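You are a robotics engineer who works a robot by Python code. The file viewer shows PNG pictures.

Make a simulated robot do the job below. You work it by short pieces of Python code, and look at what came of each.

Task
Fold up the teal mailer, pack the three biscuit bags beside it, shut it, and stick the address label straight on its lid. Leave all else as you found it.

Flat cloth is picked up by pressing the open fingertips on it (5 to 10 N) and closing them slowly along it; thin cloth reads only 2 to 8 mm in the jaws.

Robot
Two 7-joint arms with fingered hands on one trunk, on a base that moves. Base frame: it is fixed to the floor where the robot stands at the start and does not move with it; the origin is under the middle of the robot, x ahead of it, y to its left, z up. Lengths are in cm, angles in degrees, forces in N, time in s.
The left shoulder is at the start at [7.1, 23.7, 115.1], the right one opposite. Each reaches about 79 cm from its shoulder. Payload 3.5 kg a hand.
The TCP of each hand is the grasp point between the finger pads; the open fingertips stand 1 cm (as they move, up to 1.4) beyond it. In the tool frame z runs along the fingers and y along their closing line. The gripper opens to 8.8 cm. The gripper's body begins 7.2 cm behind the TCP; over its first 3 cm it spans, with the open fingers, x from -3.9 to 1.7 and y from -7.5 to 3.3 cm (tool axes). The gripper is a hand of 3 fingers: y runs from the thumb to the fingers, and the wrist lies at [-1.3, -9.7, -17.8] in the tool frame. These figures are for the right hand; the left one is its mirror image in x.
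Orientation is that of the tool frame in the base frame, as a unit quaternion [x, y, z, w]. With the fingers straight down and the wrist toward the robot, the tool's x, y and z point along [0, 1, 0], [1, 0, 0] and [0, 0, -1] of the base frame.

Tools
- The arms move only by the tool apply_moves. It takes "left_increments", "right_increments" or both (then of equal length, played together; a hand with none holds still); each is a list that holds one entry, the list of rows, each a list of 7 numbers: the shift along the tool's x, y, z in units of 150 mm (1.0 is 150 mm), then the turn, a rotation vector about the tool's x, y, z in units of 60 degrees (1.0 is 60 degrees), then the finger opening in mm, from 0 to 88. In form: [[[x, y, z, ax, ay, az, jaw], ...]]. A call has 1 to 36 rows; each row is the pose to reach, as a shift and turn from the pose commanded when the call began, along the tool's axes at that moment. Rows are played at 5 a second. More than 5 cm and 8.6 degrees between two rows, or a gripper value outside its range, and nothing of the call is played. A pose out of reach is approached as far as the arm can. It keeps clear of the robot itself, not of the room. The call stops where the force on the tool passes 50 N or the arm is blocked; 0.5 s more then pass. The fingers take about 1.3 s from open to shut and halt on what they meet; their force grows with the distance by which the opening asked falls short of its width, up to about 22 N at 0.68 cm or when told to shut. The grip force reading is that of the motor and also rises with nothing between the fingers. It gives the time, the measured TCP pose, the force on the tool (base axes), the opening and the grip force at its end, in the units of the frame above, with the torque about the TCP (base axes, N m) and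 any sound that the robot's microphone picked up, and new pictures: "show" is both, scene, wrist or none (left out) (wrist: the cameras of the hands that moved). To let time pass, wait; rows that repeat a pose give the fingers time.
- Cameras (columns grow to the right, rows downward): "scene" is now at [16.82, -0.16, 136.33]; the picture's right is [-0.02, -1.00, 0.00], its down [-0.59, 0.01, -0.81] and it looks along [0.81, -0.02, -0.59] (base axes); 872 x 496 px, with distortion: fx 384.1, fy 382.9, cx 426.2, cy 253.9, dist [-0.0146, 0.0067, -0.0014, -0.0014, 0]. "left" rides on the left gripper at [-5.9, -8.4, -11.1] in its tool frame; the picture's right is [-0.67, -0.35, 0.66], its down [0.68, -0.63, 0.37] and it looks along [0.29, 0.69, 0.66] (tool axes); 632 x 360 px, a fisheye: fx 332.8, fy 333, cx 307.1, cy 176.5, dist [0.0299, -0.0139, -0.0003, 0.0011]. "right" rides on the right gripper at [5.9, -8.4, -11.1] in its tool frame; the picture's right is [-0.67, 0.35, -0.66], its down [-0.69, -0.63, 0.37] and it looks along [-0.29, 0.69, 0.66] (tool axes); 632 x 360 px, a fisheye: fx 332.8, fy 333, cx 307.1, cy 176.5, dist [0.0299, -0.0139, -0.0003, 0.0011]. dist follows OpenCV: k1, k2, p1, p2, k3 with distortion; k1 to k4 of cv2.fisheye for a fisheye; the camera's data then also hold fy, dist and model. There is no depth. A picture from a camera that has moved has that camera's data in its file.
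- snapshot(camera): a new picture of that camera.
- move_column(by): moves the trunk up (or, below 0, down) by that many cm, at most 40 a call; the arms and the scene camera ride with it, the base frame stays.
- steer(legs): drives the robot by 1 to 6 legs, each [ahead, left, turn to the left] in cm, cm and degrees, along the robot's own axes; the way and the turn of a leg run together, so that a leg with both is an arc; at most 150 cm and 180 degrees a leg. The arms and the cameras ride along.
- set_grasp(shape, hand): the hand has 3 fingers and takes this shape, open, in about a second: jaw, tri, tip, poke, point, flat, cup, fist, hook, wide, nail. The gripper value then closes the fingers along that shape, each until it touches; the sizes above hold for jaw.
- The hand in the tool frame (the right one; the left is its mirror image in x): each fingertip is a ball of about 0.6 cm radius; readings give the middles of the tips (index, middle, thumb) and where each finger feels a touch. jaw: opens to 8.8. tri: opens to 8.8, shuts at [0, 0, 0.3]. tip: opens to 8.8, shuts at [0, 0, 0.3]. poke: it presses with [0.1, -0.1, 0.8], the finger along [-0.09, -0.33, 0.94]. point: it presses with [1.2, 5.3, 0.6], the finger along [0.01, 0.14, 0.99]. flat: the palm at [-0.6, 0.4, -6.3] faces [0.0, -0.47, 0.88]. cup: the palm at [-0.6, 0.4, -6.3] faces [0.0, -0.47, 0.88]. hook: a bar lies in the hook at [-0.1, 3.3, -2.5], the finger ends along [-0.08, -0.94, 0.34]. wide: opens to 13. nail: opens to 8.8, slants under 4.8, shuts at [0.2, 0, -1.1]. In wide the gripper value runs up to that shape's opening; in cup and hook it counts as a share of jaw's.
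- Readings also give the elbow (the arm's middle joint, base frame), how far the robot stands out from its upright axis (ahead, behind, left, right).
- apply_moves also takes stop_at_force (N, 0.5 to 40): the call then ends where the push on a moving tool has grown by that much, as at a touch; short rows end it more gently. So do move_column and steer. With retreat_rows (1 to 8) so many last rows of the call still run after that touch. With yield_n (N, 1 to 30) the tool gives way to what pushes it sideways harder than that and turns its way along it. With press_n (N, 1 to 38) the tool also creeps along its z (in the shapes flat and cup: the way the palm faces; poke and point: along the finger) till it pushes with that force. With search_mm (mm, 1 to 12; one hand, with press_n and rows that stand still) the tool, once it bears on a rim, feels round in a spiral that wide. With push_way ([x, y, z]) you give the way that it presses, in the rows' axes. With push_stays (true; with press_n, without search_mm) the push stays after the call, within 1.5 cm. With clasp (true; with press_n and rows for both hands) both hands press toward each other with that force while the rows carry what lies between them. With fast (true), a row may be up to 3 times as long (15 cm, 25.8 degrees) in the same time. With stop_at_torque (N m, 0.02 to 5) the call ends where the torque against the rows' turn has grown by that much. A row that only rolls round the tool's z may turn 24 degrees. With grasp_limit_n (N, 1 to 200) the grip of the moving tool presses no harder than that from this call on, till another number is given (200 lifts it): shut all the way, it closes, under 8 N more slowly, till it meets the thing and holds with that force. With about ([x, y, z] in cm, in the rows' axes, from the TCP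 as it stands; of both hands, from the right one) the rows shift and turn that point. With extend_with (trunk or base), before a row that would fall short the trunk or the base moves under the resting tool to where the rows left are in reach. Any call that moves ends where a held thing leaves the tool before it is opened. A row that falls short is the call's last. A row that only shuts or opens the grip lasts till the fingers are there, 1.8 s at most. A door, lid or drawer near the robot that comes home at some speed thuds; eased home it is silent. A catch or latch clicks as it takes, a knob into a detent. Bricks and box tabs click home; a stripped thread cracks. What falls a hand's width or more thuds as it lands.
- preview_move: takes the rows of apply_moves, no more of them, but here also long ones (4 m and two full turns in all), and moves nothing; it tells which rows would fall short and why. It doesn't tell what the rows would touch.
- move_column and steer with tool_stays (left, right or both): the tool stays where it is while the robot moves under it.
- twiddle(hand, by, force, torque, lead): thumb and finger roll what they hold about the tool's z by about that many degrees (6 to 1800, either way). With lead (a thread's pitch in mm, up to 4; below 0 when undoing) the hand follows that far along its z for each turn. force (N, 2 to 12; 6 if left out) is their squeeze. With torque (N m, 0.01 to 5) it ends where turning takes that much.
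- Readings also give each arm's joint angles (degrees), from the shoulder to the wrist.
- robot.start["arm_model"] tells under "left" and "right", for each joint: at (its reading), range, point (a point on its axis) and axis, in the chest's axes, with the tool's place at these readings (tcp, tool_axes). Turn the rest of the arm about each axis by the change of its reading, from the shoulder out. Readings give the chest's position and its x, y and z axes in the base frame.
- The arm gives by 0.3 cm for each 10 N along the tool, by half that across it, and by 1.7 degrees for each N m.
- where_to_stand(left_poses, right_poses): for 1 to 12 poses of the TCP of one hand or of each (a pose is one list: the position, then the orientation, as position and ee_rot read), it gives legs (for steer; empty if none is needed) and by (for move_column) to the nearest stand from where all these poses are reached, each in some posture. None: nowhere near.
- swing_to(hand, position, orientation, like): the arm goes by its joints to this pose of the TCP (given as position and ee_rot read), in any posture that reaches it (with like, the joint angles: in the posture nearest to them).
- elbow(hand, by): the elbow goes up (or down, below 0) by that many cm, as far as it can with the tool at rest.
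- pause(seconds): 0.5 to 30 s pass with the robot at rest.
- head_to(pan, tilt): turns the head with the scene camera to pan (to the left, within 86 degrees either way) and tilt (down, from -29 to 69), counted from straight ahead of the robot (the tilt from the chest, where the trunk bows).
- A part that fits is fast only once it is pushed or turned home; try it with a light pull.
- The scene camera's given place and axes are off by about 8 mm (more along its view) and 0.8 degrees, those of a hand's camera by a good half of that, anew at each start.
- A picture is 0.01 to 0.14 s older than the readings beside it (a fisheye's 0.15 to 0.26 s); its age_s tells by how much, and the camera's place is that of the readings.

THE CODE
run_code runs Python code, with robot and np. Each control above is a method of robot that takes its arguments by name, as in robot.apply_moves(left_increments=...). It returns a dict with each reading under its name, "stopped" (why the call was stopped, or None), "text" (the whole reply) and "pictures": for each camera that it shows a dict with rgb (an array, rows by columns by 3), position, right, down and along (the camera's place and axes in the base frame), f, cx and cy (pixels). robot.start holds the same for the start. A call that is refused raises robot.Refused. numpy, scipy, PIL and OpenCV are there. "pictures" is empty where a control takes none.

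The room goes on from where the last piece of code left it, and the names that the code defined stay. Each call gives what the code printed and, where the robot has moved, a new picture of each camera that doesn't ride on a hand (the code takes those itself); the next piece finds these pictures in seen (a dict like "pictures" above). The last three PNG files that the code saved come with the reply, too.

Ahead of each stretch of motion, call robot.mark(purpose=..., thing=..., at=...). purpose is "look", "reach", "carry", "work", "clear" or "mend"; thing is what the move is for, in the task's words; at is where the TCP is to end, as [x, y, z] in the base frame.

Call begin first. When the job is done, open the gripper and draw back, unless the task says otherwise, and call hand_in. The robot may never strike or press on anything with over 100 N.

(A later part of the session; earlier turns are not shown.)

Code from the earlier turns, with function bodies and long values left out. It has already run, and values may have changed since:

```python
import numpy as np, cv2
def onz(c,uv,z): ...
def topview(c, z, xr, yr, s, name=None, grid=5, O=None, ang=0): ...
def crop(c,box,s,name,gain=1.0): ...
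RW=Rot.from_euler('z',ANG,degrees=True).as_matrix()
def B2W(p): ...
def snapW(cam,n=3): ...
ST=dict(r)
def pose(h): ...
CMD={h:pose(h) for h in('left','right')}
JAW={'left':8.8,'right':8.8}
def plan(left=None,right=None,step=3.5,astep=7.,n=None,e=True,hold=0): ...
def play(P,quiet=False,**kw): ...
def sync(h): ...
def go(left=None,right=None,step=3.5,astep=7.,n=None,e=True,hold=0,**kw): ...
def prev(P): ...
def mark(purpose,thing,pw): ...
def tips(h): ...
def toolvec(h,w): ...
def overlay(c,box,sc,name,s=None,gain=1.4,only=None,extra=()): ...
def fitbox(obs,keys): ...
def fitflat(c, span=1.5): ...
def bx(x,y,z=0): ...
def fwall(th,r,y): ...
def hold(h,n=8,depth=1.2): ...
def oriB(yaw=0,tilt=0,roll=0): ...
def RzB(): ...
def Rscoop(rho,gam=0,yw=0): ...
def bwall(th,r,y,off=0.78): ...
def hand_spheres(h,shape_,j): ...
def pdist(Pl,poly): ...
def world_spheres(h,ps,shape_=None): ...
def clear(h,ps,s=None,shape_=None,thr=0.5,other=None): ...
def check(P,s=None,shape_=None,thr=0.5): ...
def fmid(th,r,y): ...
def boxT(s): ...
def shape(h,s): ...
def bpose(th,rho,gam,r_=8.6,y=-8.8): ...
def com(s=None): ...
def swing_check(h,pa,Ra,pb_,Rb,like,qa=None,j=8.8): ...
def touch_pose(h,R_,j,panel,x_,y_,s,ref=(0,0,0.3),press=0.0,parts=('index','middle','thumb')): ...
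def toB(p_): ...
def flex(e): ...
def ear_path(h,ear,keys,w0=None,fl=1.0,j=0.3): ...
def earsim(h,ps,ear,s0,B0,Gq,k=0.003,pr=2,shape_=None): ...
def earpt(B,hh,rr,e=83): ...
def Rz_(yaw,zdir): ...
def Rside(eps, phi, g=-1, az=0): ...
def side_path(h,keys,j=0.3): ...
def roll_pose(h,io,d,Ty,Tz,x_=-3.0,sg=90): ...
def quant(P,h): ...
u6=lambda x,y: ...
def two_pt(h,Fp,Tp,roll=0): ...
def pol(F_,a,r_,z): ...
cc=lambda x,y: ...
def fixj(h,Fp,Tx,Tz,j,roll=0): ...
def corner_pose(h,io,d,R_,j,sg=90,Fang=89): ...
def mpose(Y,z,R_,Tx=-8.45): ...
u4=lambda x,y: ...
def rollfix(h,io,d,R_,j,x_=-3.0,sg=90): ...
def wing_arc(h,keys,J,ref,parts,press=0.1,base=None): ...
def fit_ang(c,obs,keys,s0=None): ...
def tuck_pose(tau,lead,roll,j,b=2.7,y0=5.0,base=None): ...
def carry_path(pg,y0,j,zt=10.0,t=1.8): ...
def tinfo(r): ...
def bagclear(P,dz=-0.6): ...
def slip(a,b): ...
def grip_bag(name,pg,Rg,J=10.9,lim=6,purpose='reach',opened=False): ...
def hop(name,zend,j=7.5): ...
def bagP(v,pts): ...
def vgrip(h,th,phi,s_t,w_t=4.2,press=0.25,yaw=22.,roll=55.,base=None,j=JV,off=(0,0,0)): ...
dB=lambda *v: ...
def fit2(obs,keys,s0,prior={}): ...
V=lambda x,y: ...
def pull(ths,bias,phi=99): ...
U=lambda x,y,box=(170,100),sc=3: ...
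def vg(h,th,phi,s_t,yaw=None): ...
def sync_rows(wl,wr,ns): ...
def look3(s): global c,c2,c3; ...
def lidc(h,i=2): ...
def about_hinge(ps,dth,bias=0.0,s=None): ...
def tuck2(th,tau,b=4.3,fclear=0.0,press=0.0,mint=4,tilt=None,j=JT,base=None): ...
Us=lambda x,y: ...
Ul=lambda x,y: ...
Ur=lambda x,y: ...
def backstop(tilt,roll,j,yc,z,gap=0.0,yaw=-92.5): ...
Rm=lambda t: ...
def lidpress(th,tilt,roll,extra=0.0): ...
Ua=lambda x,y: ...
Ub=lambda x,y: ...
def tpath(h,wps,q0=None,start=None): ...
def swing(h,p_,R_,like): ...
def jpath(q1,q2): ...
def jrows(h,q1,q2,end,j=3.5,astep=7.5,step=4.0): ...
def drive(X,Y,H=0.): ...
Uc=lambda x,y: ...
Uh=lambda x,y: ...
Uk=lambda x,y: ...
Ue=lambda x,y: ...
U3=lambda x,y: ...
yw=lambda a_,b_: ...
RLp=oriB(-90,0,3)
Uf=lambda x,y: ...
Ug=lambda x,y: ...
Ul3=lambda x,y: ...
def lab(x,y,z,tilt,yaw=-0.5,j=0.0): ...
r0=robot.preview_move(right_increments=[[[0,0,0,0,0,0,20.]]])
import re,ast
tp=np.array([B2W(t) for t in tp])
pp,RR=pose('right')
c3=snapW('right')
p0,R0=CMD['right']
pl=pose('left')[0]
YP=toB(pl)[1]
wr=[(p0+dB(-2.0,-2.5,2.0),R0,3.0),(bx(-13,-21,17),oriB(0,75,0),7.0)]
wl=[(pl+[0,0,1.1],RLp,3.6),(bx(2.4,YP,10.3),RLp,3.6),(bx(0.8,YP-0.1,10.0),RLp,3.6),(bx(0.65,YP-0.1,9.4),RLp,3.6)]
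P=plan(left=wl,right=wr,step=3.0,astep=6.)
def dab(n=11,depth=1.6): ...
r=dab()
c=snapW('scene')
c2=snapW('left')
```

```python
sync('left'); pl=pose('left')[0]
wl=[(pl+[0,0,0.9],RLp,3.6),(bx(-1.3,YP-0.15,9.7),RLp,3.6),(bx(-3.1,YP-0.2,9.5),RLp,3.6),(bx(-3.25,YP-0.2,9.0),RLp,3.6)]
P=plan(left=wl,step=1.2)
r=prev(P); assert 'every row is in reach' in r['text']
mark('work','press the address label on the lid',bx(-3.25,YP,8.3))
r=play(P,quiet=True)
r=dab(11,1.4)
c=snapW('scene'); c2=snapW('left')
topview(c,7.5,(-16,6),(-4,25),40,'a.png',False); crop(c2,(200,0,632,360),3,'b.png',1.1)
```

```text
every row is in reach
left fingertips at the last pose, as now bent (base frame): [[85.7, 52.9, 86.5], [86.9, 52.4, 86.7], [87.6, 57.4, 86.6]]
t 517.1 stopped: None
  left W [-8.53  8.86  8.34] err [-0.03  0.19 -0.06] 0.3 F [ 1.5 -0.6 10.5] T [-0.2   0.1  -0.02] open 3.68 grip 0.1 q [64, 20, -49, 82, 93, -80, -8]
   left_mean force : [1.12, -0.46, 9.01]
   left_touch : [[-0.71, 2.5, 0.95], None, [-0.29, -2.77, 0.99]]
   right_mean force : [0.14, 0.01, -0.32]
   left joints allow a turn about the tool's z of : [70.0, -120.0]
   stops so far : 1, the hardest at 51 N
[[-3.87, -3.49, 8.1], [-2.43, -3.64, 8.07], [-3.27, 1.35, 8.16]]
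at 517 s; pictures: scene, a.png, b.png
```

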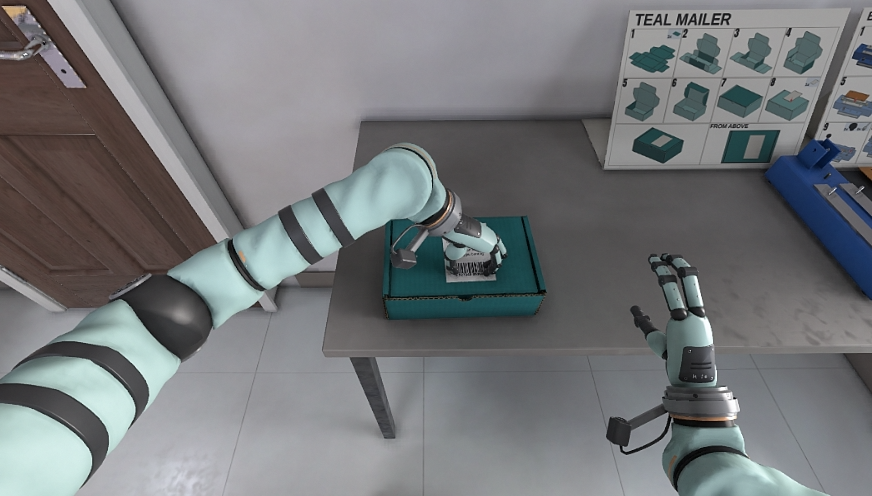

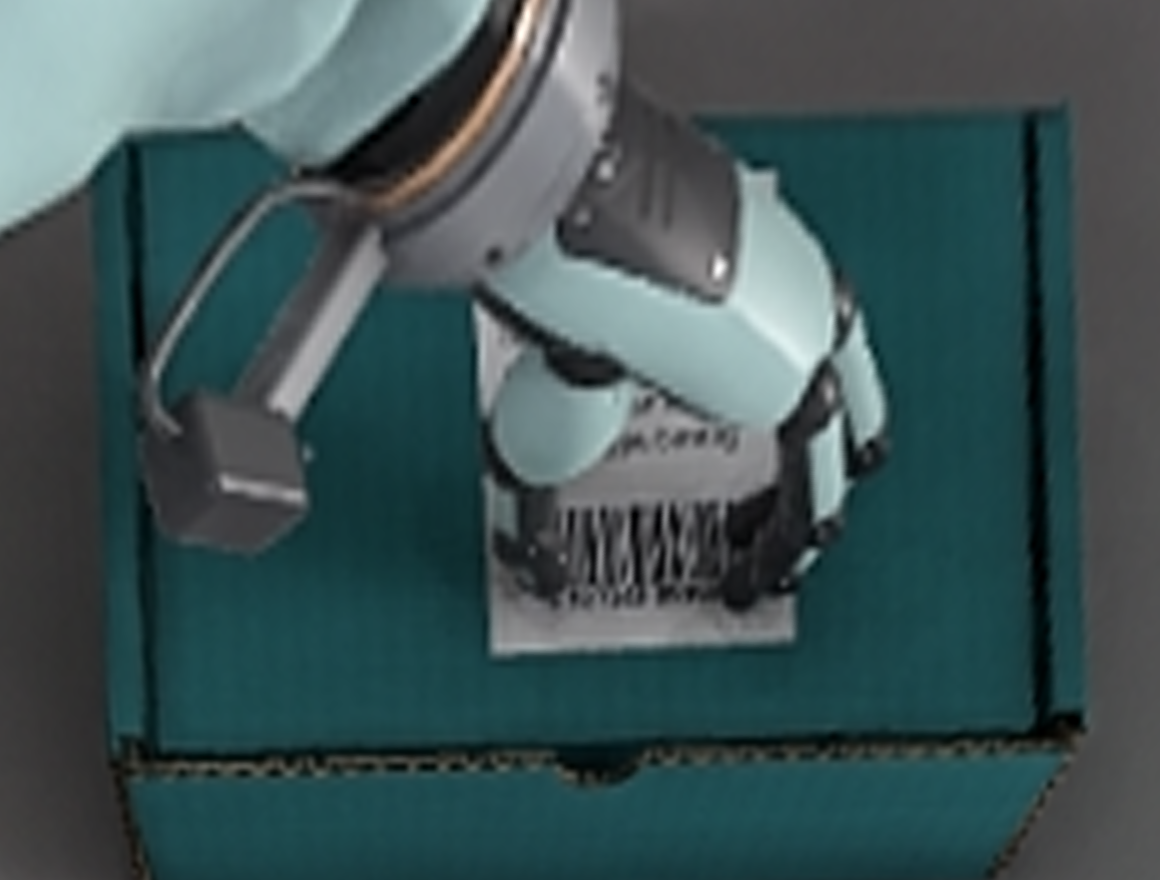

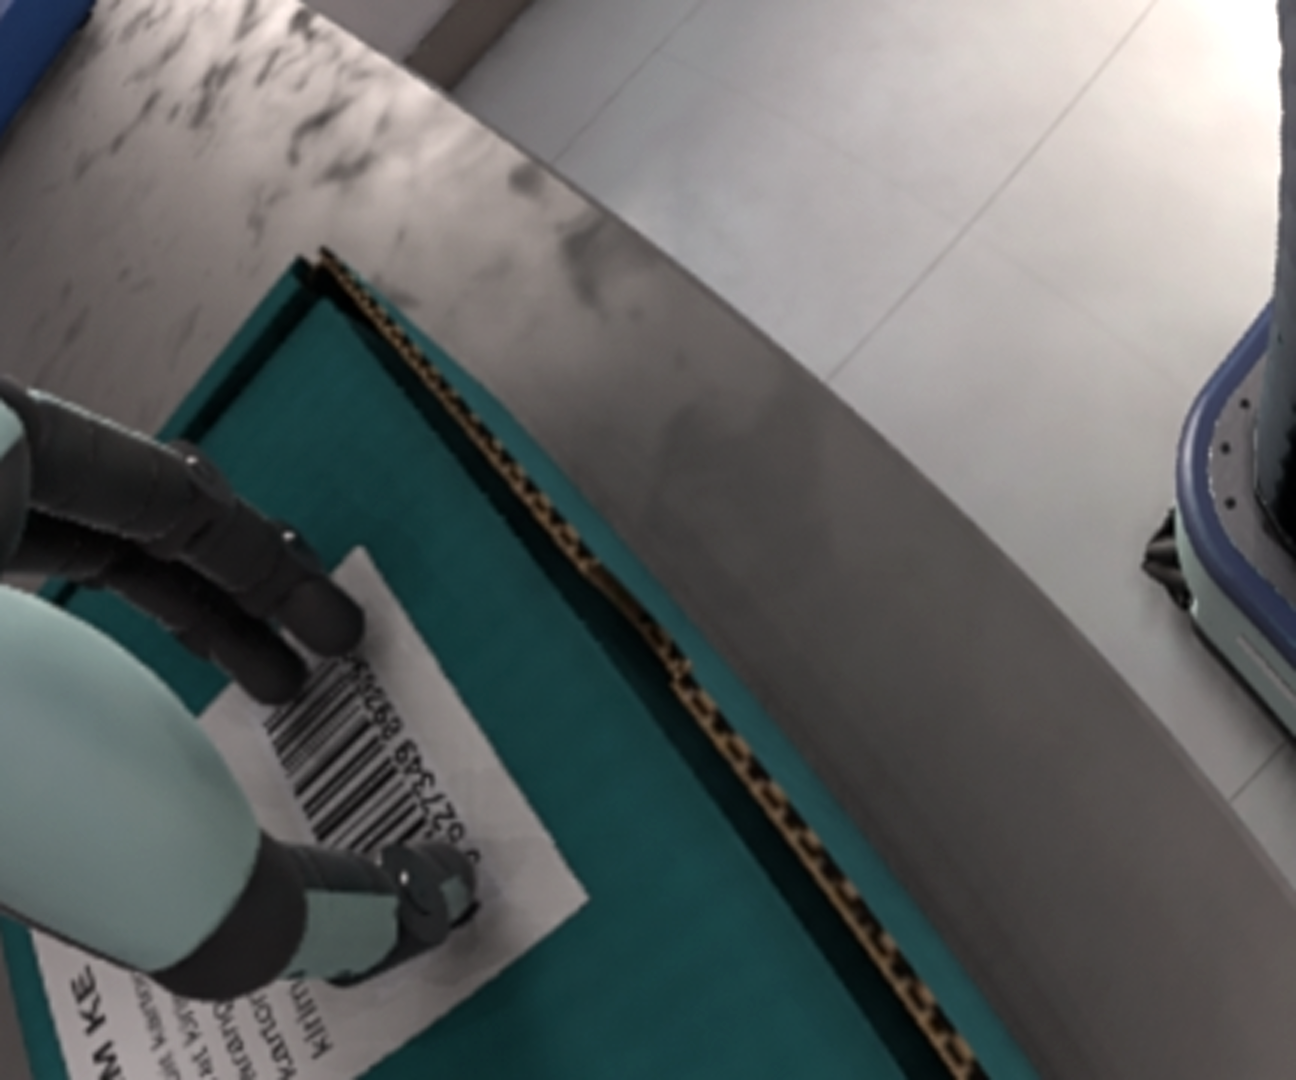

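```python
sync('left'); pl=pose('left')[0]
wl=[(pl+[0,0,2.0],RLp,3.6),(pl+[-1,5,7.0],RLp,5.0),(np.array([-13.,33.,19.]),oriB(-88,5,3),8.0)]
P=plan(left=wl,step=3.2)
check(P,thr=0.8); r=prev(P); assert 'every row is in reach' in r['text']
mark('clear','the labelled mailer',P['left'][-1][0])
r=play(P)
c=snapW('scene'); c2=snapW('left'); c3=snapW('right')
topview(c,7.4,(-16,6),(-4,25),40,'a.png',False); crop(c2,(0,0,632,360),2,'b.png',1.2); crop(c3,(0,0,632,360),2,'c.png',1.2)
# label rectangle and lid edges in the scene picture
im=c['rgb'].astype(float); m=np.zeros(im.shape[:2],np.uint8); m[215:292,430:512]=(im[215:292,430:512,0]>95)
m=cv2.morphologyEx(m,cv2.MORPH_CLOSE,np.ones((7,7),np.uint8)); cn=max(cv2.findContours(m,cv2.RETR_EXTERNAL,cv2.CHAIN_APPROX_NONE)[0],key=cv2.contourArea)[:,0]
Wp=np.array([onz(c,u,7.45)[:2] for u in cn],np.float32); print(cv2.minAreaRect(Wp))
```

```text
left 11 rows; near: {}
every row is in reach
left fingertips at the last pose, as now bent (base frame): [[89.2, 77.1, 96.7], [90.5, 76.6, 96.8], [91.0, 81.6, 96.5]]
t 519.7 stopped: None
  left W [-13.33  32.86  18.98] err [-0.33 -0.14 -0.02] 0.6 F [-0.6  0.1 -0.4] T [-0.02 -0.02 -0.02] open 8.07 grip 0.1 q [47, 62, -27, 114, 123, -86, -12]
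   left joints allow a turn about the tool's z of : [70.0, -120.0]
   stops so far : 1, the hardest at 51 N
((-4.269064426422119, 9.169052124023438), (11.801063537597656, 7.673751354217529), 2.7818925380706787)
at 520 s; pictures: scene, a.png, b.png, c.png
```

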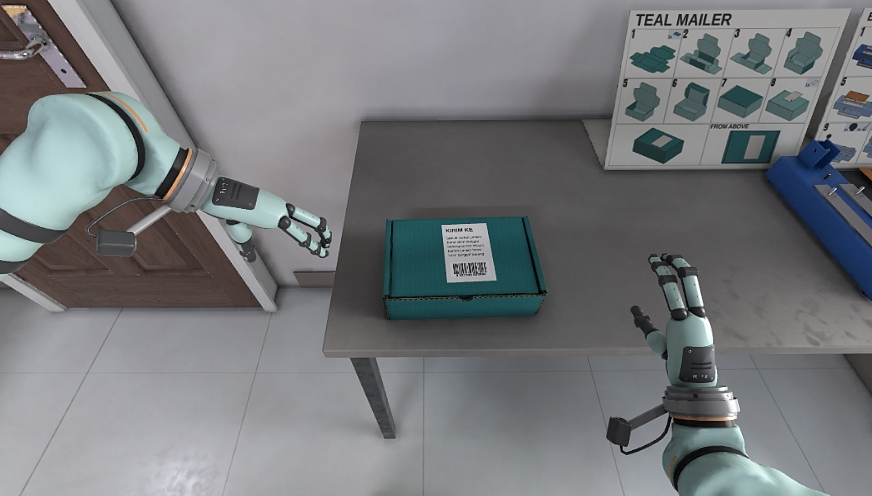

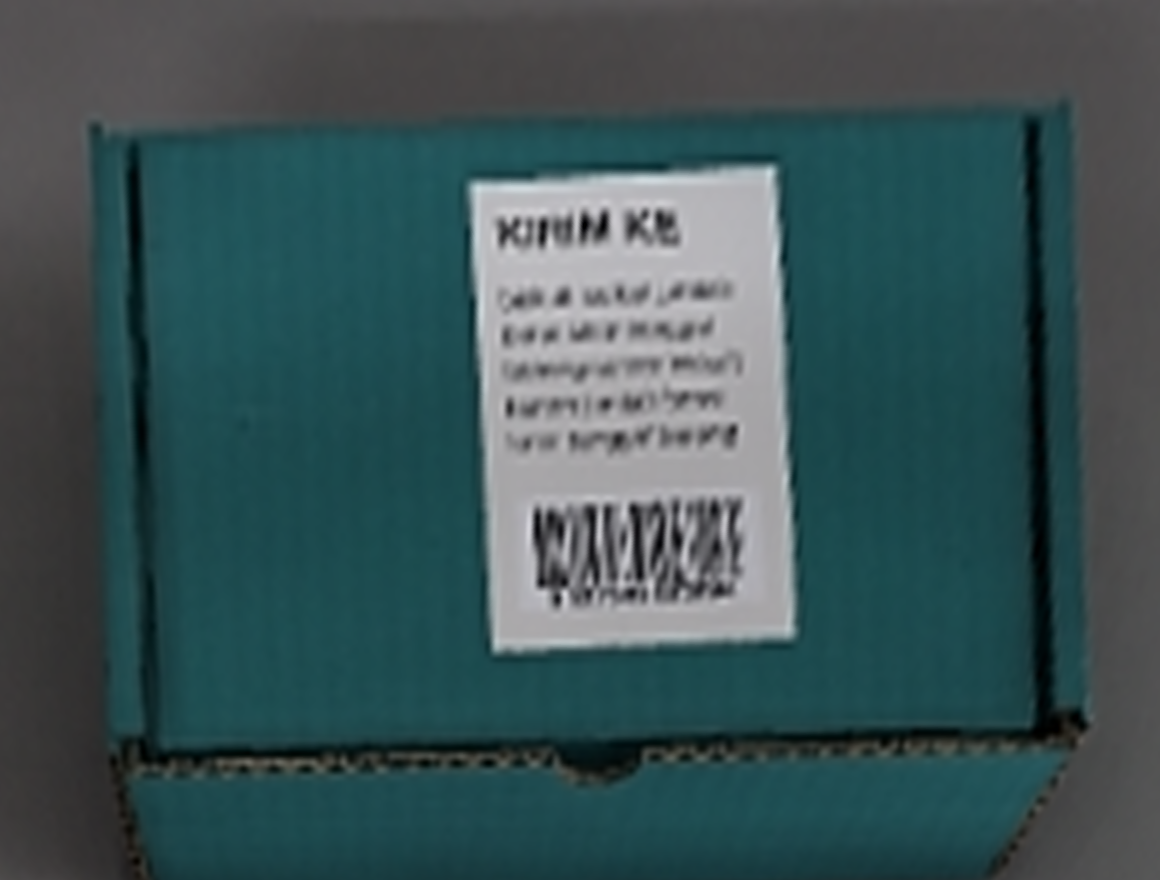

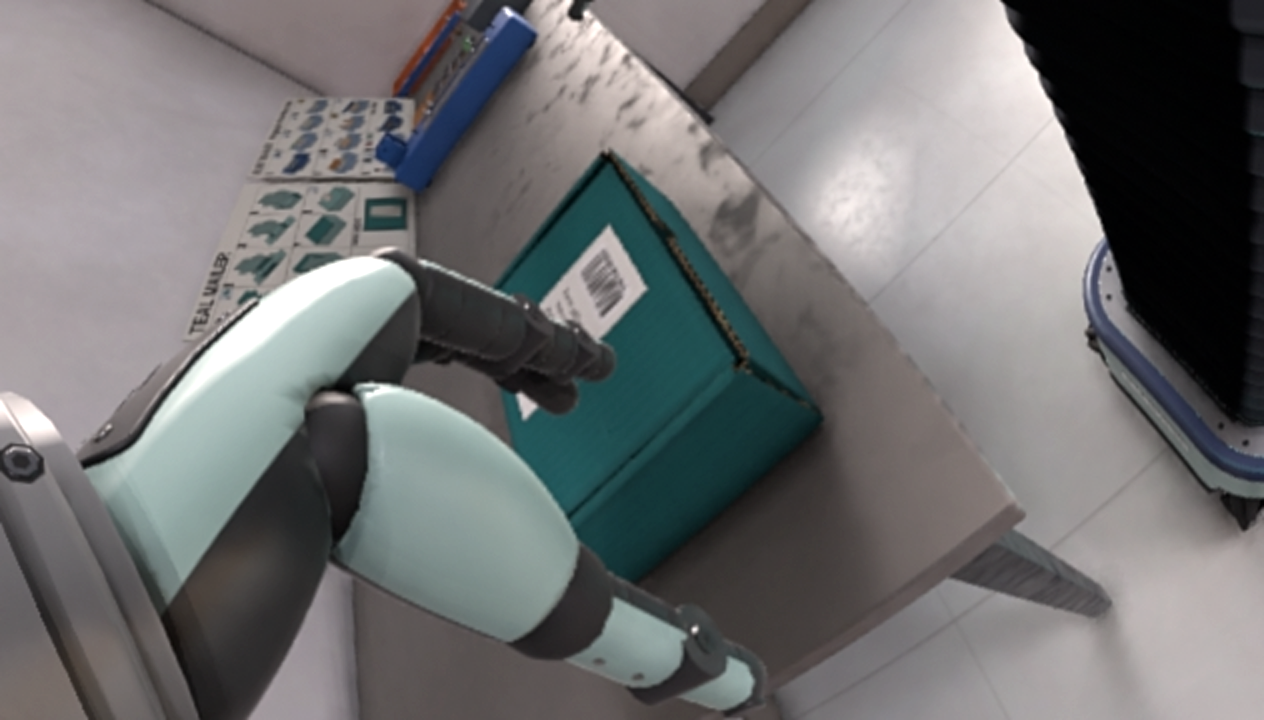

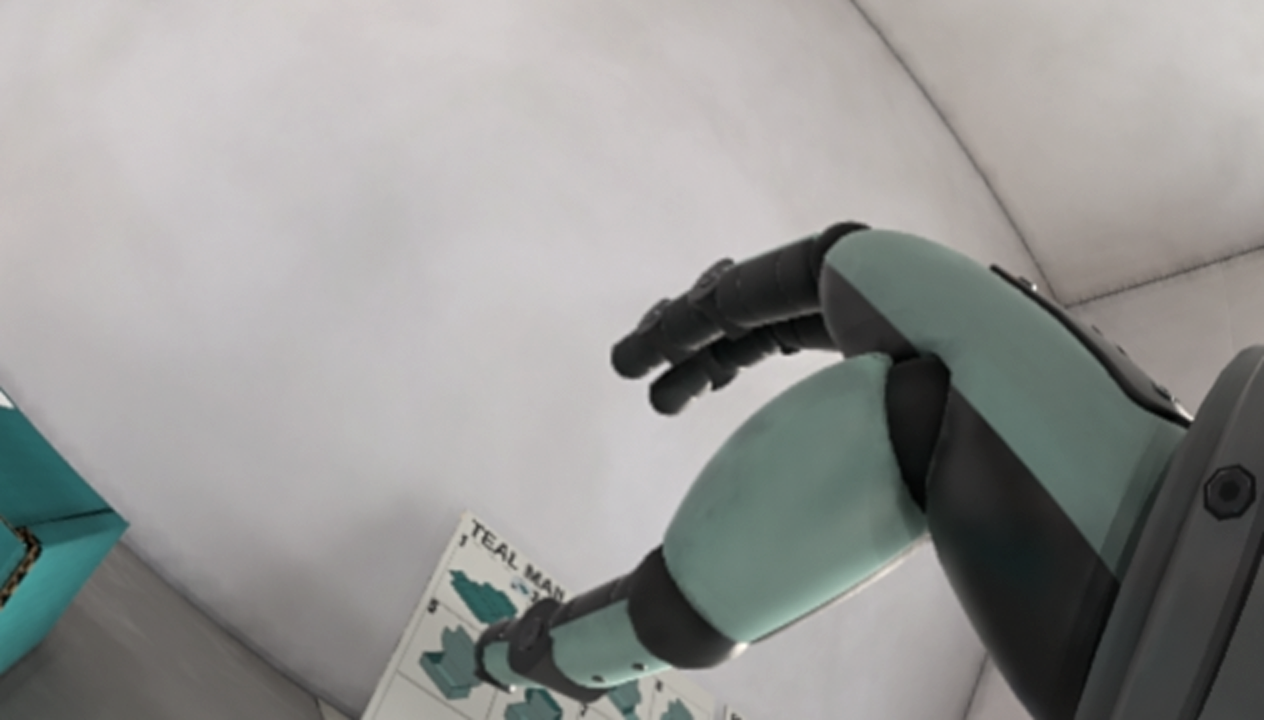

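Request:
hand_in()

```text
Handed in.
```

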